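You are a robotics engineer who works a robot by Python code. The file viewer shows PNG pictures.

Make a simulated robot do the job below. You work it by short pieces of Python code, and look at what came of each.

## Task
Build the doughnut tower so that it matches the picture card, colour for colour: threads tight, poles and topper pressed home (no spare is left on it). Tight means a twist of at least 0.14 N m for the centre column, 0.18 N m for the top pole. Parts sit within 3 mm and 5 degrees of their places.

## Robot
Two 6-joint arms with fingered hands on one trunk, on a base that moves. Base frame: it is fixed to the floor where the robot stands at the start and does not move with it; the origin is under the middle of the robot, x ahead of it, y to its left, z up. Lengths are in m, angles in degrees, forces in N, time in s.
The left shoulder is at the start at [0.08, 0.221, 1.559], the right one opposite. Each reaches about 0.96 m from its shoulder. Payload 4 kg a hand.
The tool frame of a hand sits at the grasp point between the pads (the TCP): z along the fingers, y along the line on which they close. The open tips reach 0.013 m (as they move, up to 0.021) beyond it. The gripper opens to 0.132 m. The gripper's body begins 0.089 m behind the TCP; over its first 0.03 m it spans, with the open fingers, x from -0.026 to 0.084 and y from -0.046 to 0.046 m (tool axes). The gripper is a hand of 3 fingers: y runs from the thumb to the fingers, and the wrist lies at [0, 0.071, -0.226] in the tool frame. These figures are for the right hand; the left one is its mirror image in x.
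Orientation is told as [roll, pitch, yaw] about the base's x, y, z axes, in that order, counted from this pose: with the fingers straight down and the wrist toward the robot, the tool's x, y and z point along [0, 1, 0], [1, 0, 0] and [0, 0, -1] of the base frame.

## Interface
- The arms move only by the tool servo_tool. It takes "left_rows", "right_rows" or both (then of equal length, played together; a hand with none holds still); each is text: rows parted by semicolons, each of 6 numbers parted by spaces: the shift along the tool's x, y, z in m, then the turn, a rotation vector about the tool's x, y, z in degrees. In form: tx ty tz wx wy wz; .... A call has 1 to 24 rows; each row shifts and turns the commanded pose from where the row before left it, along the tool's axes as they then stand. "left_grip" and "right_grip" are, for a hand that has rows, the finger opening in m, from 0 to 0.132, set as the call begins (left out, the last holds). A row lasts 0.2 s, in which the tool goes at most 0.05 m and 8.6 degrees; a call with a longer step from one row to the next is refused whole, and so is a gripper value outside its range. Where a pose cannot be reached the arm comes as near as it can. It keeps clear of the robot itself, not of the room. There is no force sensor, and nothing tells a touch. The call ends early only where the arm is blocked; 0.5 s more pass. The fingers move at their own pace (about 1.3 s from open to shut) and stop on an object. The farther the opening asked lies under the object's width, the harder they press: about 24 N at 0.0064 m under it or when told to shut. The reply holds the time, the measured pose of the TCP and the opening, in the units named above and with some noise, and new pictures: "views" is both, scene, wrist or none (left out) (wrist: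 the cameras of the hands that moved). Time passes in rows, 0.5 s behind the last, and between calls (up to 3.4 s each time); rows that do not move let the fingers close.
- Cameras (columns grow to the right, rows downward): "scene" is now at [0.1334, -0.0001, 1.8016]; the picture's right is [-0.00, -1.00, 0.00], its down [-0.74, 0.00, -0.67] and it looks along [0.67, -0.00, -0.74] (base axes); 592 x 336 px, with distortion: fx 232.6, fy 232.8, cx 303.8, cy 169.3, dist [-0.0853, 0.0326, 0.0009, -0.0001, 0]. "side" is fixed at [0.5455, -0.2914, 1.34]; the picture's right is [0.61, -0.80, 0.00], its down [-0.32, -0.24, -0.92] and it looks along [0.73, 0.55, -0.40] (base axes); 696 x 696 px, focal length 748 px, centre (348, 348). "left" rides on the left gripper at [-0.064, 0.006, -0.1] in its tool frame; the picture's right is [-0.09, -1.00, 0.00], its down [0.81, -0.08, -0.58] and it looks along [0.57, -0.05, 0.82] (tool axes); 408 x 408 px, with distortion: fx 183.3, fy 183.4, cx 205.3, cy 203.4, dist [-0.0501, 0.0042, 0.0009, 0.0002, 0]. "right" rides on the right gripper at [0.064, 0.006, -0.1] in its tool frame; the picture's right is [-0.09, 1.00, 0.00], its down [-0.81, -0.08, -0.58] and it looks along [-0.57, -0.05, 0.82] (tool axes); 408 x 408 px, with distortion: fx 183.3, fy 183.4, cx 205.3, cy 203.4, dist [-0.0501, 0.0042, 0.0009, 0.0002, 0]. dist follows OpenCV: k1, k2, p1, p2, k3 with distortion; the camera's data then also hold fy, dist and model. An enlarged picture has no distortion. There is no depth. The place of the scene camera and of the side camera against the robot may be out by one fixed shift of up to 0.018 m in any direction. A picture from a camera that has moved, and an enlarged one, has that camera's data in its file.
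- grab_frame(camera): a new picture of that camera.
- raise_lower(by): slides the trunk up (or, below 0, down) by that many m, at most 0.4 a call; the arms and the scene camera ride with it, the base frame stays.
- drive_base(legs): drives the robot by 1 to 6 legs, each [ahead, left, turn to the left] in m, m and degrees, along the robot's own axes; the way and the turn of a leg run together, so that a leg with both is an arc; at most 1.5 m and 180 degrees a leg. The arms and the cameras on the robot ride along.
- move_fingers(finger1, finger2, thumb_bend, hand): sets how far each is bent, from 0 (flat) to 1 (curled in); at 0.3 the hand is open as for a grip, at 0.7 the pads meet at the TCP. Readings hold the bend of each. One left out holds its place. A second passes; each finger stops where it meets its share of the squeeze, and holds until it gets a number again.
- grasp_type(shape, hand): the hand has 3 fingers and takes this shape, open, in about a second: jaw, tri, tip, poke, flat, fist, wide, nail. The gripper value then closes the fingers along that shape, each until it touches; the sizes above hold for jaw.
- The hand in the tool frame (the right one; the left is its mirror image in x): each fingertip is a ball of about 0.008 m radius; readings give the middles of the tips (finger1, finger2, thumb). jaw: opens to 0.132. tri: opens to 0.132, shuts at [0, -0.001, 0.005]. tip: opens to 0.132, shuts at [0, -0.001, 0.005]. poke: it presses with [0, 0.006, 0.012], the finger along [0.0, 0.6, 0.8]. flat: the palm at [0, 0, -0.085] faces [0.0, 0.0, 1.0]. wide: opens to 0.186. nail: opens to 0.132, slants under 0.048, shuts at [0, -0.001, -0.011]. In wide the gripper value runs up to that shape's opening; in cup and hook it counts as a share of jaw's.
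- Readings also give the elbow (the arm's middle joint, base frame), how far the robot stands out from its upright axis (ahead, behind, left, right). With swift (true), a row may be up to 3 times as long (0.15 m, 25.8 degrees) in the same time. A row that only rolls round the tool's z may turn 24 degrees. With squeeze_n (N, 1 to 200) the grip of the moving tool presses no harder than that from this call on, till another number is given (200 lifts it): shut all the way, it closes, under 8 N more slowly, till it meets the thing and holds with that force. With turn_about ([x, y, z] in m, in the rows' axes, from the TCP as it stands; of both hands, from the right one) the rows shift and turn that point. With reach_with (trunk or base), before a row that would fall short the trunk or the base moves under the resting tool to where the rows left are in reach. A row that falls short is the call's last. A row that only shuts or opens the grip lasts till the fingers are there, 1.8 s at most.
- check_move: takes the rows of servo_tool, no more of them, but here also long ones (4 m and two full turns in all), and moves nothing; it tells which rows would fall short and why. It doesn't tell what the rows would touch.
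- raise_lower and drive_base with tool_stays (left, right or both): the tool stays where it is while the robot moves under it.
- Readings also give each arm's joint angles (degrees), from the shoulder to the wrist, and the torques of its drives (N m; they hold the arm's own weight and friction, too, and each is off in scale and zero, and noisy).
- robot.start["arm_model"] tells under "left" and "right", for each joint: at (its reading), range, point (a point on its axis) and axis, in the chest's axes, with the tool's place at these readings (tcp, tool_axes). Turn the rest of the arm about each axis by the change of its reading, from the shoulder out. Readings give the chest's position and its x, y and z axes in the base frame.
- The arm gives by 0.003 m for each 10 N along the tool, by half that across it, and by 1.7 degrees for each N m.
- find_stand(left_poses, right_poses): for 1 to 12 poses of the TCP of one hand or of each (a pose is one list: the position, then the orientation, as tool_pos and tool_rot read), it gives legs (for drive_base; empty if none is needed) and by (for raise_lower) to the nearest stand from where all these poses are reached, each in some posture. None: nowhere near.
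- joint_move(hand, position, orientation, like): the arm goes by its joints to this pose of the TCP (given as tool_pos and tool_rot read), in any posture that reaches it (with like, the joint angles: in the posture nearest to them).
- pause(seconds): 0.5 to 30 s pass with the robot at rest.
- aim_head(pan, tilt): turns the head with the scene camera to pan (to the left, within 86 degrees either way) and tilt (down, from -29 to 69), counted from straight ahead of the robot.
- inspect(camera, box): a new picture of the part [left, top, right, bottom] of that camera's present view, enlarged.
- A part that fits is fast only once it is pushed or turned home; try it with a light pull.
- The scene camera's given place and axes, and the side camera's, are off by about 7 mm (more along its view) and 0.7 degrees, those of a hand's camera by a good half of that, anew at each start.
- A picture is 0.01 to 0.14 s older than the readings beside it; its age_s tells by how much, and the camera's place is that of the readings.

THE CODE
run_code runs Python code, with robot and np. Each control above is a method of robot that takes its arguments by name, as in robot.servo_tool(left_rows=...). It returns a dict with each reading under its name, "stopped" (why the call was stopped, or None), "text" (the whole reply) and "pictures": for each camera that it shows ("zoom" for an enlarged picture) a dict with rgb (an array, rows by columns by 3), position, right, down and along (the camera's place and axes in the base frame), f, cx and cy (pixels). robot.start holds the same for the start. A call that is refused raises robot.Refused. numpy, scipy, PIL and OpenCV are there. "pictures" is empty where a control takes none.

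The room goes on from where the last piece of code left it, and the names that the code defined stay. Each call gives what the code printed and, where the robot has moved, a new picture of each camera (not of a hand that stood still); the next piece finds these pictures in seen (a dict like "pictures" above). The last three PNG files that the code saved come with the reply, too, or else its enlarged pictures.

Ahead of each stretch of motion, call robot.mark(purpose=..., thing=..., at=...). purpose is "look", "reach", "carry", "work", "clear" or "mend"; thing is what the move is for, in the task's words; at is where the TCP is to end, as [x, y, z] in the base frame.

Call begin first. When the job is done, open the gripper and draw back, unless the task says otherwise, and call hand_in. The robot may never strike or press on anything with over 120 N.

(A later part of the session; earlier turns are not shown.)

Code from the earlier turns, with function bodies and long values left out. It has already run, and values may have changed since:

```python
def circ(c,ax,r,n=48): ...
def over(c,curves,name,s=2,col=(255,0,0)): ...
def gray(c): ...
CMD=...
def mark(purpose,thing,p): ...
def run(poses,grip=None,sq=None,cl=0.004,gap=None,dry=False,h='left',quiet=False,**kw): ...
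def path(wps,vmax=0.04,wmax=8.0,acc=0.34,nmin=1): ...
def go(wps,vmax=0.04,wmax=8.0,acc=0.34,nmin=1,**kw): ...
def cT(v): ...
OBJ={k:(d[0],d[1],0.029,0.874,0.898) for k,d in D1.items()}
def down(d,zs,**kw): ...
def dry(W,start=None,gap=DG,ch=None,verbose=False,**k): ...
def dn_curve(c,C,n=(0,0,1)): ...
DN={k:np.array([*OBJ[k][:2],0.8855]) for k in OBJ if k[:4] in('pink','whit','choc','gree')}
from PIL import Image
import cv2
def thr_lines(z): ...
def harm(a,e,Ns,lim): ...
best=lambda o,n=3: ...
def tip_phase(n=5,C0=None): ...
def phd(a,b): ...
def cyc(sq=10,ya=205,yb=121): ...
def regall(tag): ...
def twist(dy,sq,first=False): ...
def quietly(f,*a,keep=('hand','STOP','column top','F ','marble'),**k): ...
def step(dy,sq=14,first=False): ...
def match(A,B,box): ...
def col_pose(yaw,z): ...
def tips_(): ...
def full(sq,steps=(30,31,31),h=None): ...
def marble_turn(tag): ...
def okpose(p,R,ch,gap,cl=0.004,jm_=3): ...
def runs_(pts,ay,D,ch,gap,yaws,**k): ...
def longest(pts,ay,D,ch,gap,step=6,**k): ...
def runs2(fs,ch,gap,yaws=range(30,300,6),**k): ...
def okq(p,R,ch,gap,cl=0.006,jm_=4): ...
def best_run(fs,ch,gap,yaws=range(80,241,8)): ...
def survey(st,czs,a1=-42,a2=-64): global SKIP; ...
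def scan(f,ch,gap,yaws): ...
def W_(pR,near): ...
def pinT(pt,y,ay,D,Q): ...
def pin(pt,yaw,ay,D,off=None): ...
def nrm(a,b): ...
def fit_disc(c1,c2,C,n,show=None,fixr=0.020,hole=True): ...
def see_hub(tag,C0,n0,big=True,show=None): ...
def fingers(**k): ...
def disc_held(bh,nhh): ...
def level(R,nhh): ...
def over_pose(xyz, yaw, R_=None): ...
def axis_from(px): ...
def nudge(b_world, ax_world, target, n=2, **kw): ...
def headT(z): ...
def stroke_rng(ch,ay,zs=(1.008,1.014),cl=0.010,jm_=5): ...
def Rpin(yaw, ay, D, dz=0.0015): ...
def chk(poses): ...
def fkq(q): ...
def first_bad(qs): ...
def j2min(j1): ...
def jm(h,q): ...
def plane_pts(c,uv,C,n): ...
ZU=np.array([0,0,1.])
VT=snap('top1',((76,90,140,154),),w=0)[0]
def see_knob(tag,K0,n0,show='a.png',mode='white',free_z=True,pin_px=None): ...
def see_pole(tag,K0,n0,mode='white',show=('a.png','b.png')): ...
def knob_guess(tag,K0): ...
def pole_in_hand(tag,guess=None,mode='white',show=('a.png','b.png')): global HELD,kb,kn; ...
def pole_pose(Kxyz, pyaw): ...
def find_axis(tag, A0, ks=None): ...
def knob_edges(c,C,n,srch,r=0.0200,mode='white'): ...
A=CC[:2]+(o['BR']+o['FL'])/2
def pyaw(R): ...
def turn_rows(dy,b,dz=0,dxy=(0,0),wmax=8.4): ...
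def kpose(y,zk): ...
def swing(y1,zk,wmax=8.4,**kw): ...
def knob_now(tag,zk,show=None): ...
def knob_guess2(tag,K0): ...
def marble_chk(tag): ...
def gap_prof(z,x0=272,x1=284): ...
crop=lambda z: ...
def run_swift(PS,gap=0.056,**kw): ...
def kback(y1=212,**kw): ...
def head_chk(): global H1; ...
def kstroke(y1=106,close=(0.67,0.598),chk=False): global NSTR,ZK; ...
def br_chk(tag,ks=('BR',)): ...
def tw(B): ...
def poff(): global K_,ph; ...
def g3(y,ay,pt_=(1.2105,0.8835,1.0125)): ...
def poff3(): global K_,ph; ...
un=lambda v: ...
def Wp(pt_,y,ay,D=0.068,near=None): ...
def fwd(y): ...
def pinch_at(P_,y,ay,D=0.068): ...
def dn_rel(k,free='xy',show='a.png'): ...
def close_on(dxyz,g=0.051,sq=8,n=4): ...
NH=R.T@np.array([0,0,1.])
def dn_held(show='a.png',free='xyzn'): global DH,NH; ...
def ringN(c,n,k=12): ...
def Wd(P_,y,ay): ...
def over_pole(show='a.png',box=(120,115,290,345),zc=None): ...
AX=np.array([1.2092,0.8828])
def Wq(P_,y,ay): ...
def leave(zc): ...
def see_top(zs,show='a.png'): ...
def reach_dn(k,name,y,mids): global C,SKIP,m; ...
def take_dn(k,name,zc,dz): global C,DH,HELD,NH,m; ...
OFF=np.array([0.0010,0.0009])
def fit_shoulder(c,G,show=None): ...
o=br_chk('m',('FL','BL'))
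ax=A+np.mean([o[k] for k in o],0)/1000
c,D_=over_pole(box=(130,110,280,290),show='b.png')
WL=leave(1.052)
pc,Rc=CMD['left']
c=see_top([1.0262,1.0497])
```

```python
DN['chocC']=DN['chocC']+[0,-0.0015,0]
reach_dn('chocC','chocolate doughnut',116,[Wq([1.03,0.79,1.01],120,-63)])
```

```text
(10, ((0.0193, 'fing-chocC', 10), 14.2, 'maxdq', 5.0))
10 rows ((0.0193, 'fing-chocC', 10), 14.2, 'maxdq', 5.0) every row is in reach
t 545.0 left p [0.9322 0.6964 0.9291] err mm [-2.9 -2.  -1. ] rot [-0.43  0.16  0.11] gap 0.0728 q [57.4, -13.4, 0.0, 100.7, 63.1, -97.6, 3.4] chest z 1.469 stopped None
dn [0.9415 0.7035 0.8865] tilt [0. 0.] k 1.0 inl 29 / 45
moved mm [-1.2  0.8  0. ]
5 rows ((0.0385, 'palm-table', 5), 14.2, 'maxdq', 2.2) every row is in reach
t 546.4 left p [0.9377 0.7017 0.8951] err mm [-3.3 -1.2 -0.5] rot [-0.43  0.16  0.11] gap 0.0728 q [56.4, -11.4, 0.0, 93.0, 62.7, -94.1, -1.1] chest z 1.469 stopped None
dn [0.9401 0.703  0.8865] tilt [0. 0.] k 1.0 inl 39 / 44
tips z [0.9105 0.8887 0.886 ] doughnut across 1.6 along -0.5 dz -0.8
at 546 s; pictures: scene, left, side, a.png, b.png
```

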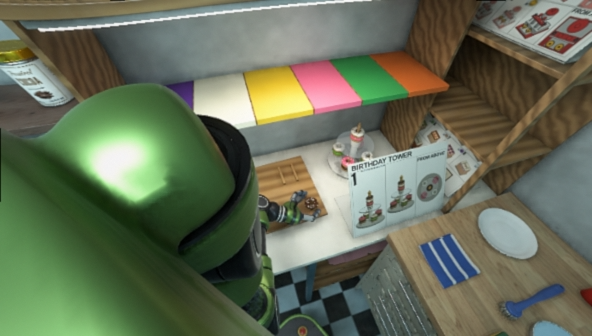

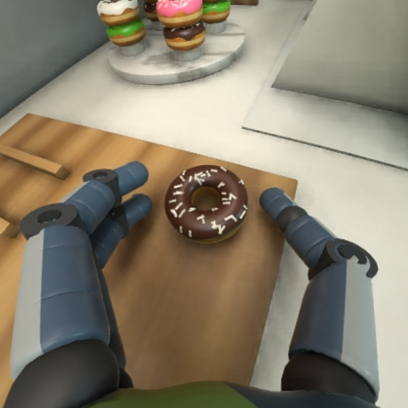

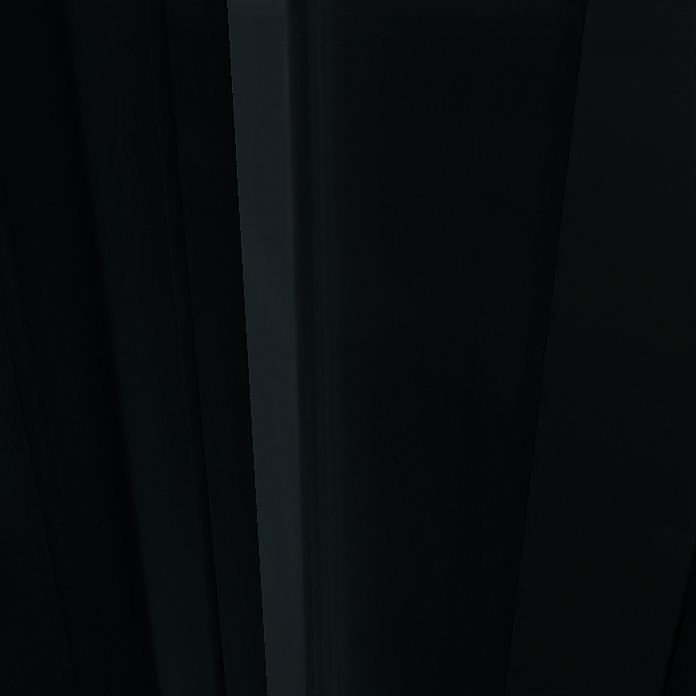

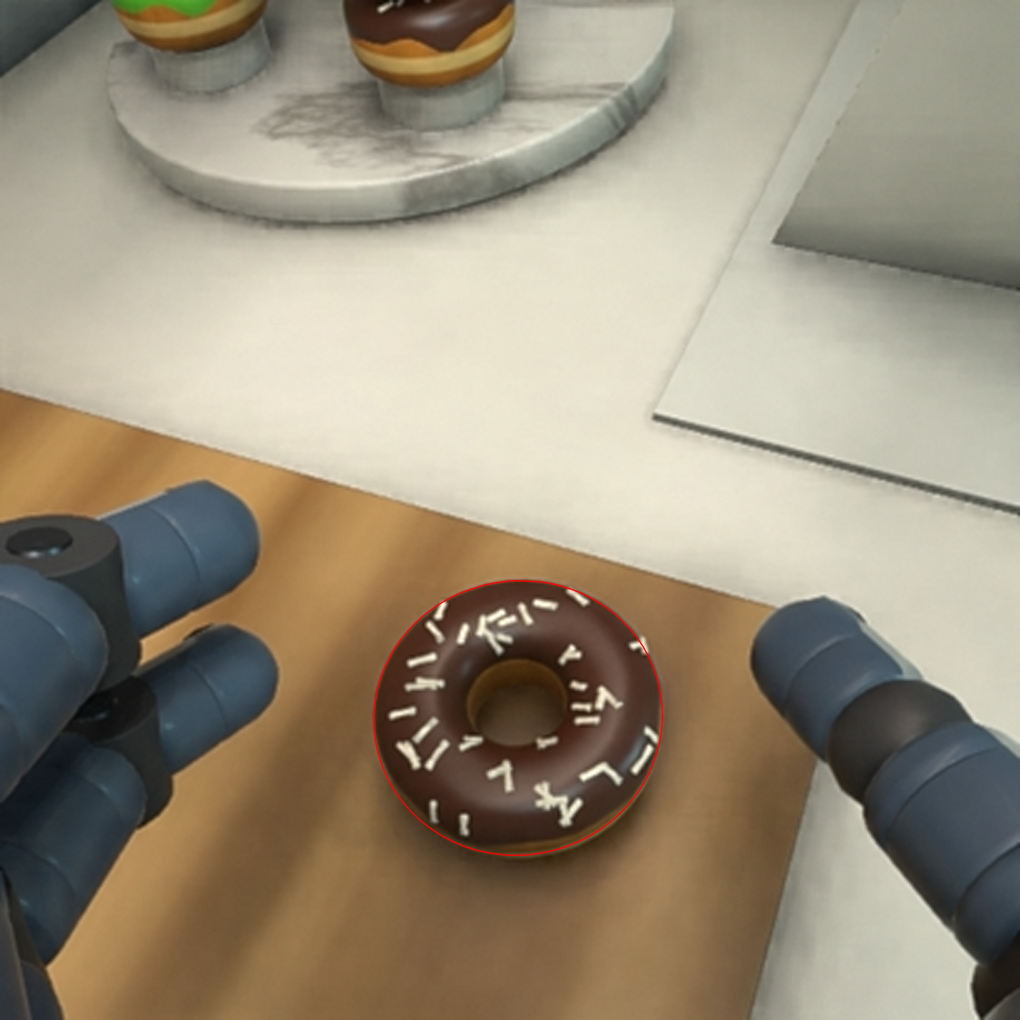

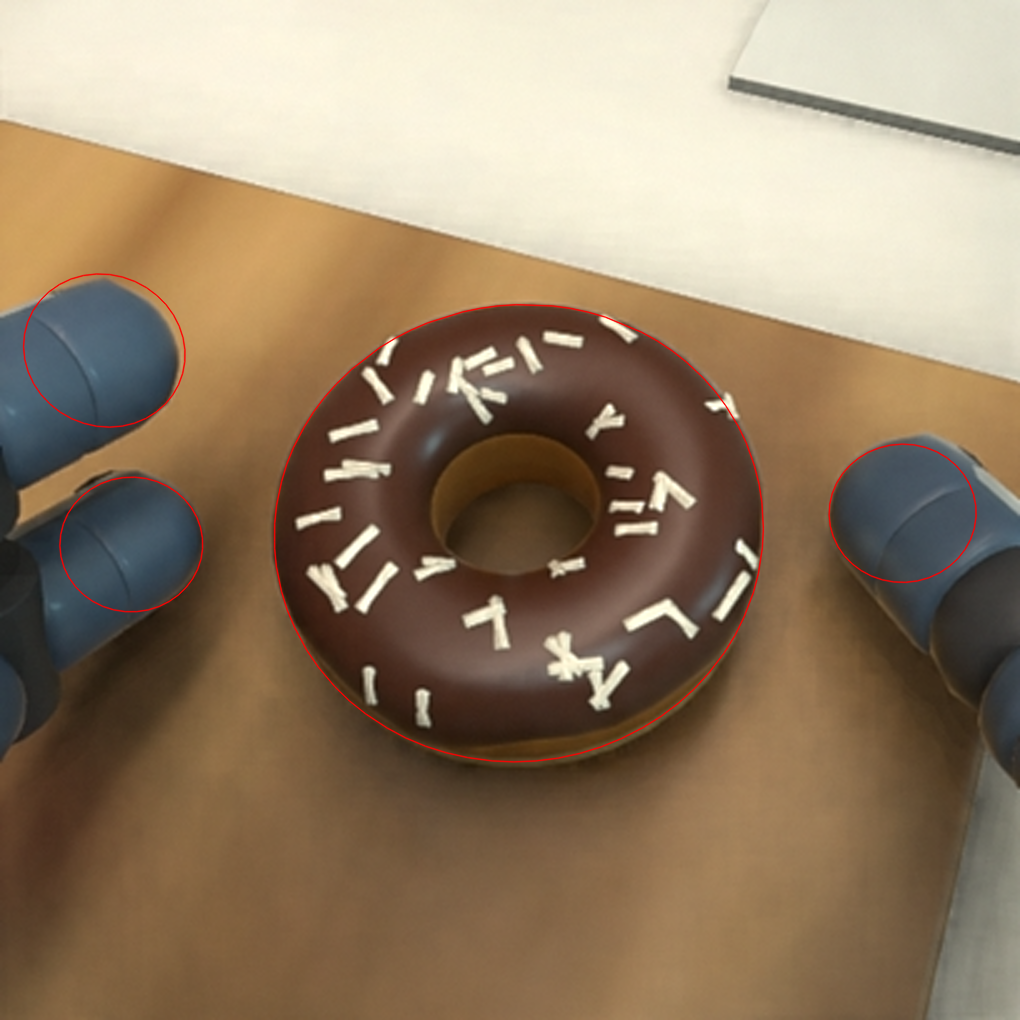

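```python
C,n,c=take_dn('chocC','chocolate doughnut',1.073,0.0)
```

```text
4 rows ((0.0385, 'palm-table', 1), 15.3, 'maxdq', 0.0) every row is in reach
t 547.7 left p [0.9392 0.7022 0.8957] err mm [-3.1 -0.8  0.1] rot [-0.33  0.2   0.11] gap 0.0507 q [56.1, -11.3, 0.0, 93.0, 62.7, -93.8, -0.9] chest z 1.469 stopped None
[[-0.0117, 0.0333, 0.005], [0.0117, 0.0338, 0.0052], [-0.0008, -0.0352, 0.0044]]
dn [0.9401 0.7043 0.8865] tilt [0. 0.] k 1.0 inl 40 / 47
tips z [0.9092 0.8885 0.8888] doughnut across -0.1 along 1.1 dz -2.2
[0.0076 0.     0.0057] [-0.8816  0.1616 -0.4434]
4 rows ((0.0425, 'palm-table', 1), 14.8, 'maxdq', 1.9) every row is in reach
t 549.0 left p [0.9459 0.7068 0.9262] err mm [-0.3 -1.3  0.6] rot [-0.33  0.2   0.11] gap 0.0506 q [55.4, -11.5, 0.0, 98.4, 63.2, -95.6, 4.1] chest z 1.469 stopped None
dn [0.9485 0.7096 0.914 ] tilt [0. 0.] k 1.0 inl 49 / 70
in hand [ 9.4 -0.3  8.7] was [7.6 0.  5.7] [[-0.0117, 0.0333, 0.005], [0.0117, 0.0338, 0.0052], [-0.0008, -0.0352, 0.0044]]
at 549 s; pictures: scene, left, side, b.png, a.png
```

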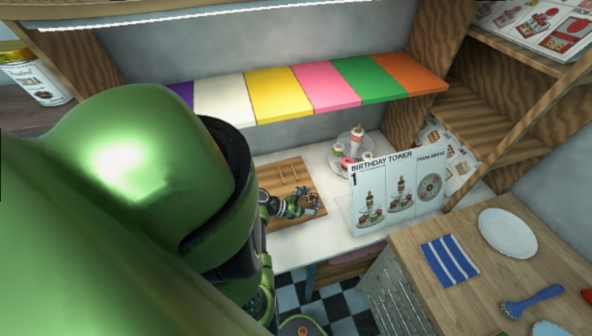

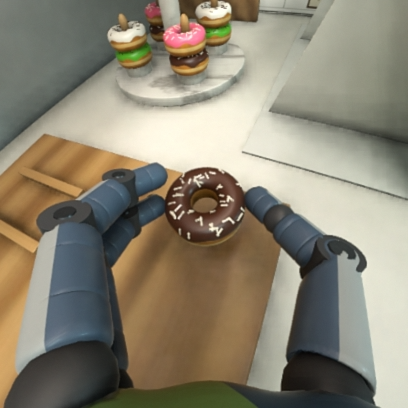

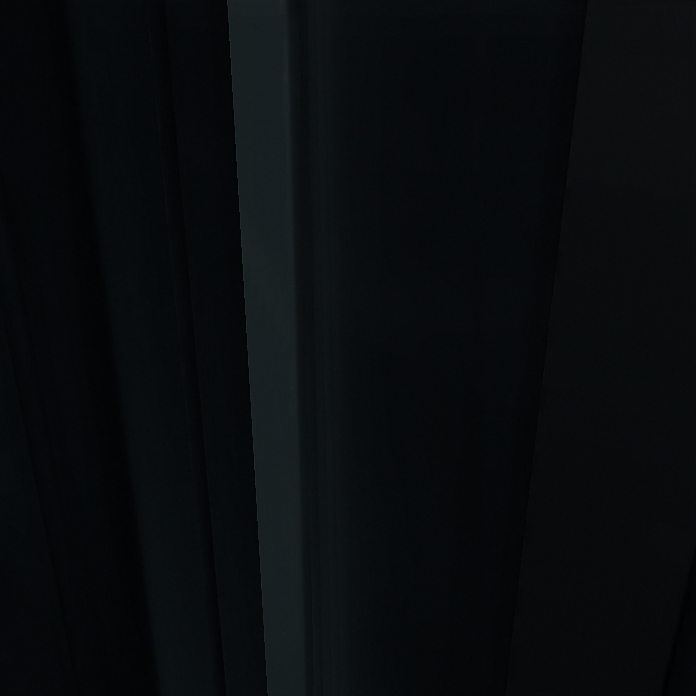

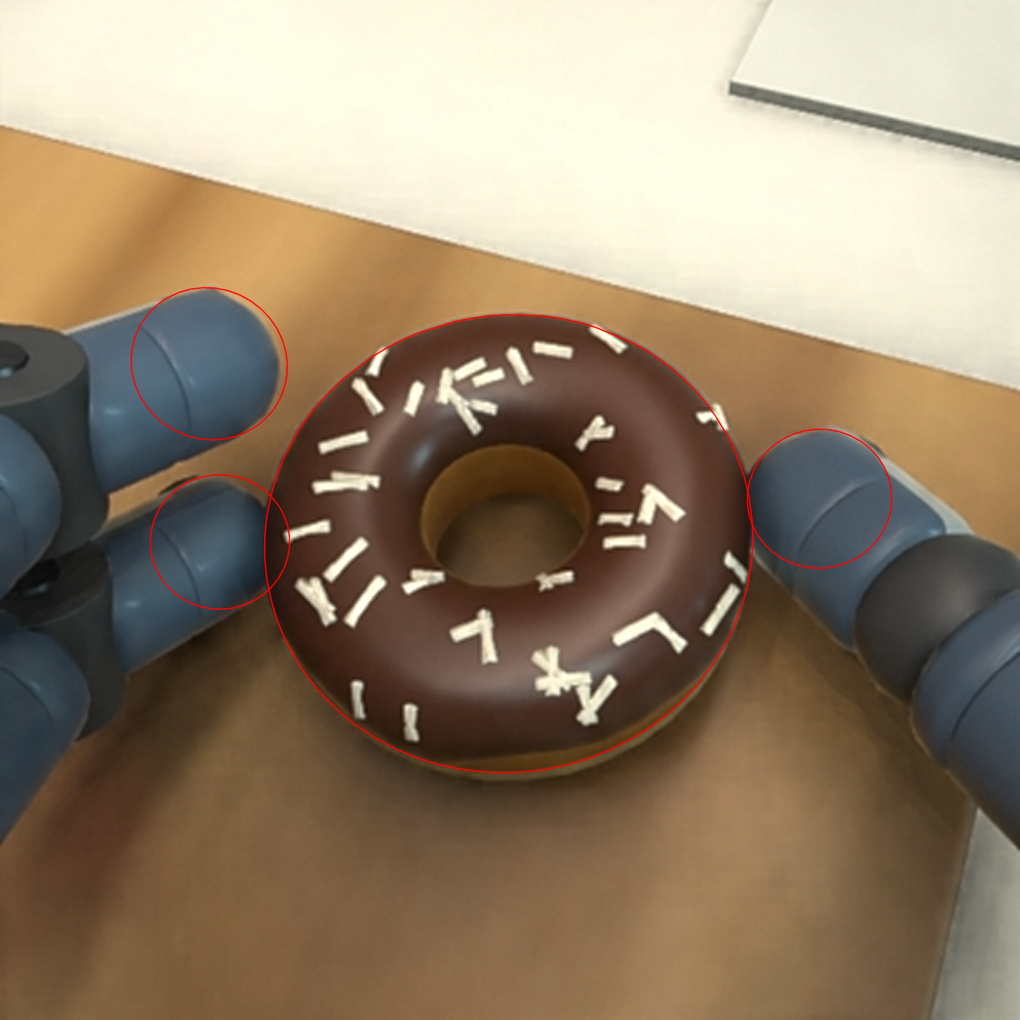

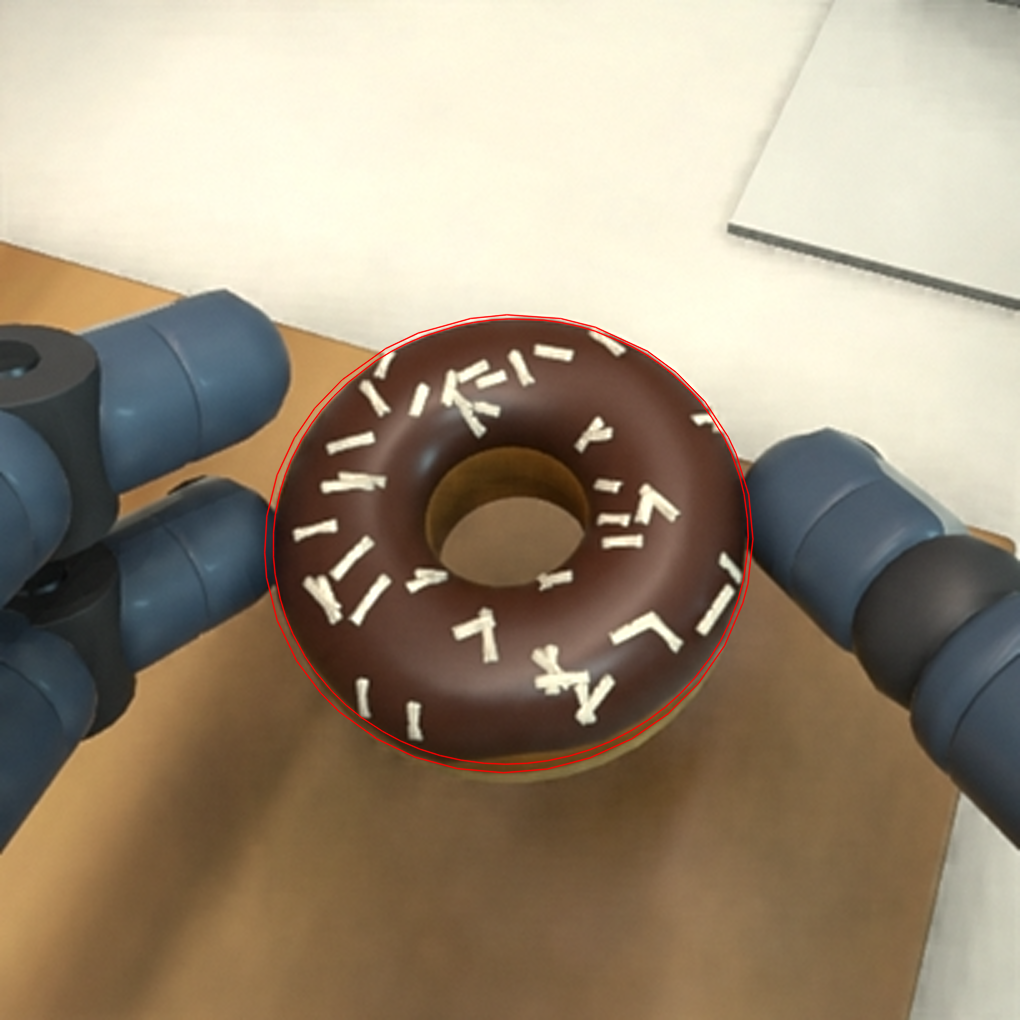

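```python
DH=np.array([0.0082,-0.0002,0.0056]);HELD=ringN(DH,NH);OBJ.pop('chocC',None);SKIP={'colstud'}
W=[Wd([1.02,0.79,1.03],126,-64),Wd([1.12,0.845,1.112],146,-67),Wd([*AX+[0.0014,0.0005],1.124],152,-66)]
print(dry(W,gap=0.052))
go(W,vmax=0.036,acc=0.3,gap=0.052,cl=0.006)
c,D_=over_pole()
```

```text
(12, ((0.0087, 'held-toppole', 11), 15.0, 'maxdq', 8.7))
14 rows ((0.009, 'held-toppole', 13), 15.0, 'maxdq', 7.6) every row is in reach
t 552.3 left p [1.2091 0.8815 1.1337] err mm [-1.8  0.4  0. ] rot [0.13 0.11 0.31] gap 0.0506 q [18.6, 22.7, 0.0, 90.5, 27.2, -53.3, 70.6] chest z 1.469 stopped None
doughnut at [1.2087 0.8837 1.124 ] tilt [-0.8 -2.3]
at 552 s; pictures: scene, left, side, a.png
```

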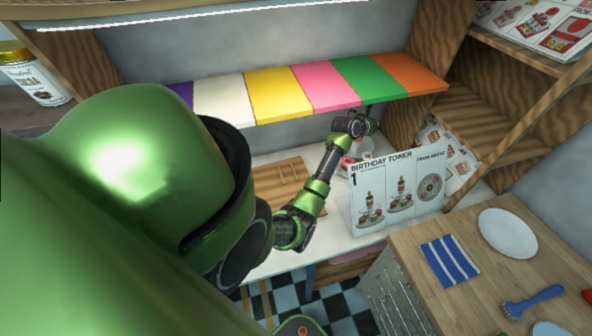

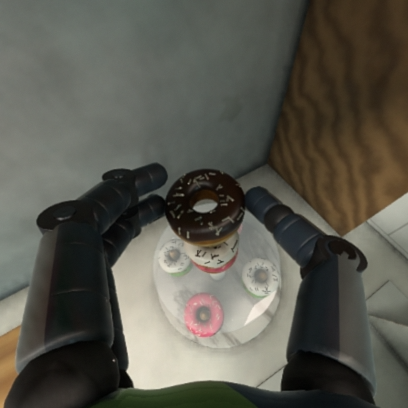

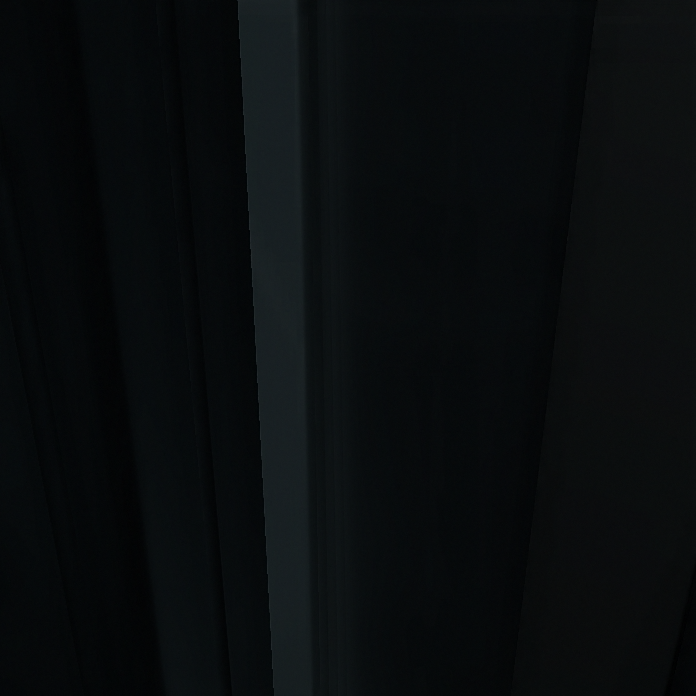

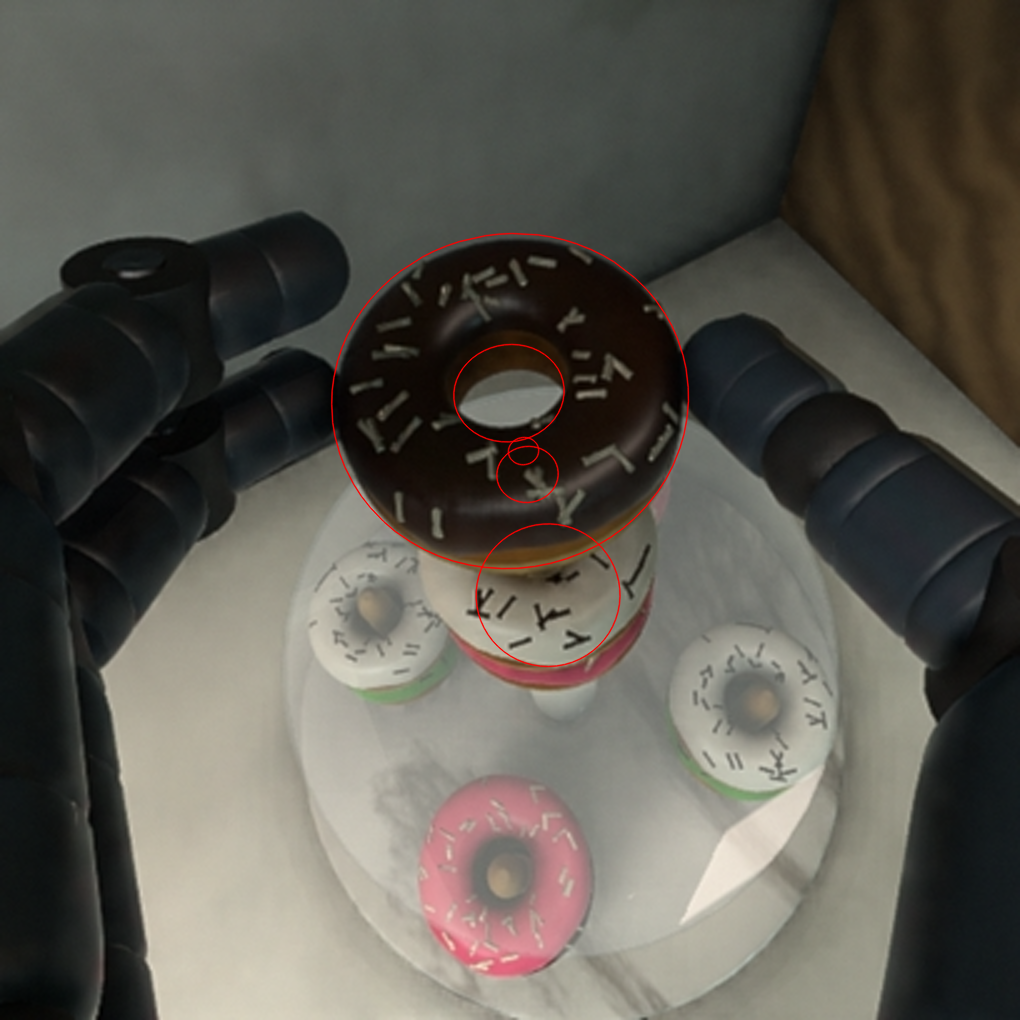

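```python
SKIP={'colstud','toppole','knob','t1'}
OFF=np.array([0.0015,0.0001])
go([Wd([*AX+OFF,1.098],150,-65),Wd([*AX+OFF,1.0775],147,-64)],vmax=0.013,acc=0.35,gap=0.052)
c,D_=over_pole(box=(130,120,280,290))
o=br_chk('m',('FL','BL'));ax=A+np.mean([o[k] for k in o],0)/1000;print('axis by poles',ax.round(4),'doughnut',D_.round(4))
over(c,[dn_curve(c,np.r_[D_[:2],1.0495]),dn_curve(c,D_,ZU),circ(np.r_[ax,1.091],ZU,0.006),circ(np.r_[ax,1.077],ZU,0.006)],'a.png',2.5)
```

```text
6 rows ((0.0173, 'wrist-shelf', 1), 47.8, 'maxdq', 2.6) every row is in reach
t 553.9 left p [1.2087 0.8799 1.0858] err mm [-2.4 -1.1 -1.4] rot [-0.23 -0.12  0.08] gap 0.0506 q [20.9, 22.0, 0.0, 84.7, 36.9, -53.1, 60.3] chest z 1.469 stopped None
doughnut at [1.2083 0.8818 1.0761] tilt [-0.1 -0.2]
marble FL 6.0 [-2.  -1.1] | BL 7.9 [2.7 2.8] | 
axis by poles [1.2102 0.884 ] doughnut [1.2083 0.8818 1.0761]
at 554 s; pictures: scene, left, side, b.png, a.png
```

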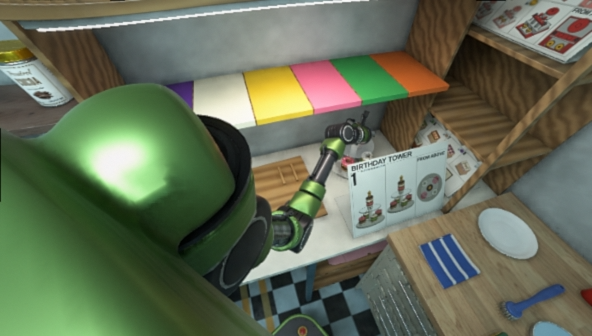

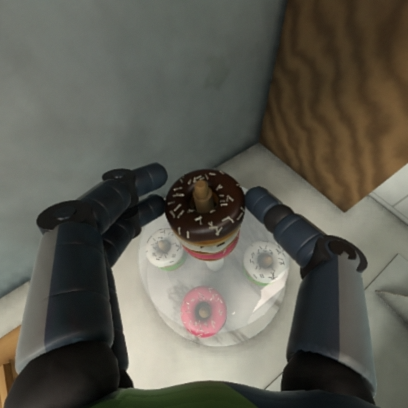

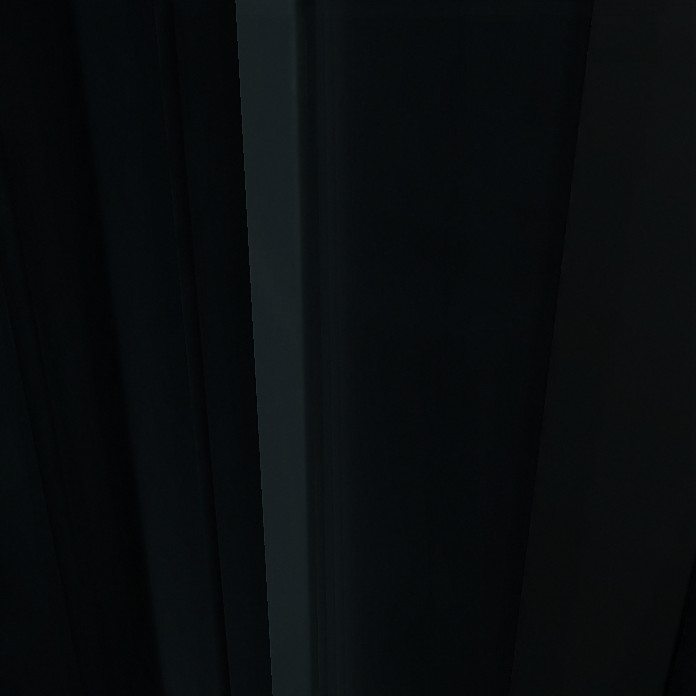

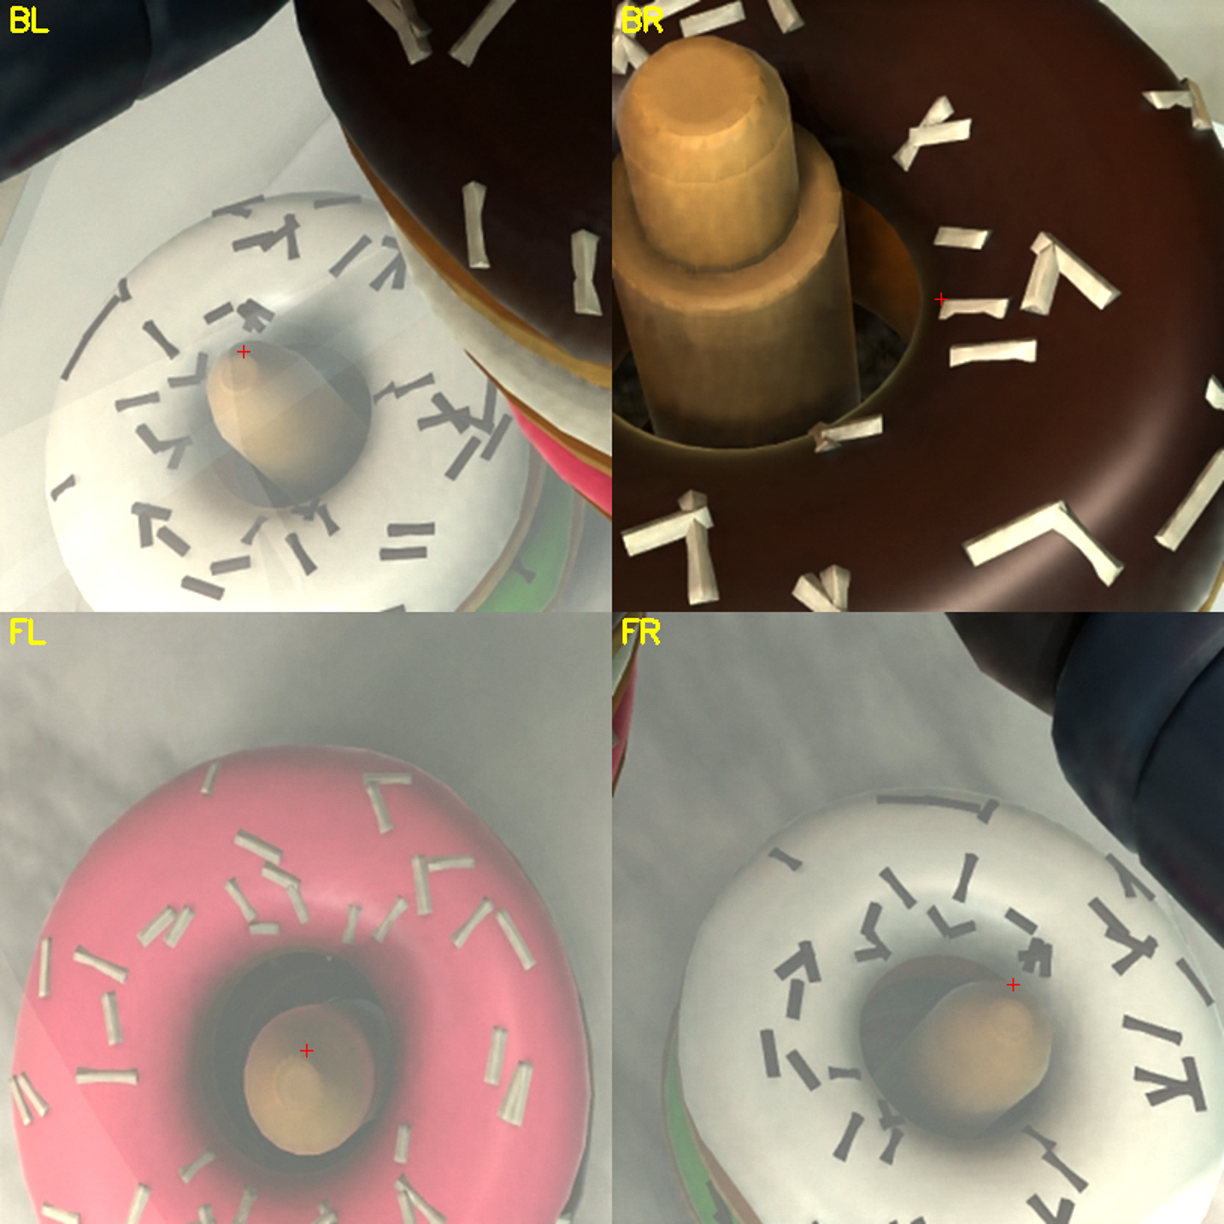

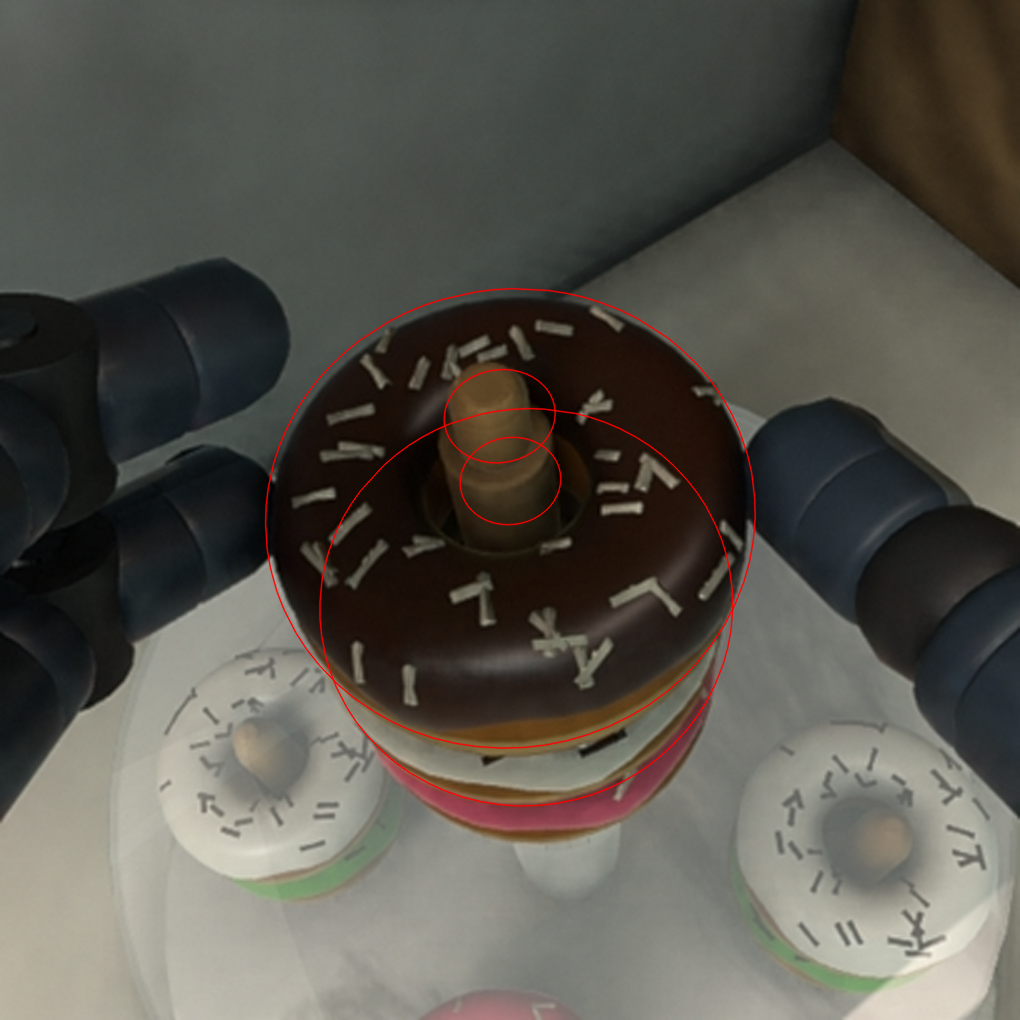

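```python
down((0.0002,0.0004),(0.002,0.0036),gap=0.052)
c,D_=over_pole(box=(130,120,280,290),show='b.png')
HELD=None;OBJ['t1']=(1.2092,0.8830,0.029,1.015,1.0855);SKIP={'colstud'}
WL=leave(1.0755);print(dry(WL,gap=0.072))
mark('clear','chocolate doughnut',WL[-1][:3])
pc,Rc=CMD['left'];run([(pc,Rc)]*2+path(WL,vmax=0.03),grip=0.072,gap=0.072,cl=0.003)
c=see_top([1.0262,1.0497,1.073])
vt=VT[0] if isinstance(VT,list) else VT
Image.fromarray(vt['rgb']).resize((1020,1020),Image.BICUBIC).save('c.png');print(cT(vt)['position'],cT(vt)['f'],type(VT))
```

```text
2 rows ((0.0338, 'fore2-card', 2), 47.8, 'maxdq', 0.2) every row is in reach
t 554.5 left p [1.2089 0.8811 1.0827] err mm [-2.3 -0.3 -0.9] rot [-0.23 -0.12  0.08] gap 0.0506 q [20.9, 22.0, 0.0, 84.3, 37.2, -52.8, 59.9] chest z 1.469 stopped None
doughnut at [1.2086 0.883  1.073 ] tilt [-0.1 -0.2]
(5, ((0.0057, 'fing-t1', 1), 38.8, 'maxdq', 9.1))
8 rows ((0.0057, 'fing-t1', 3), 38.8, 'maxdq', 7.2) every row is in reach
t 557.4 left p [1.1321 0.8368 1.0908] err mm [-1.9 -0.1 -0.3] rot [0.02 0.13 0.01] gap 0.0712 q [31.3, 13.9, 0.0, 98.6, 52.1, -77.0, 45.9] chest z 1.468 stopped None
[0.7137 0.6414 1.0453] 1075.7 <class 'dict'>
at 557 s; pictures: scene, left, side, b.png, a.png, c.png
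```

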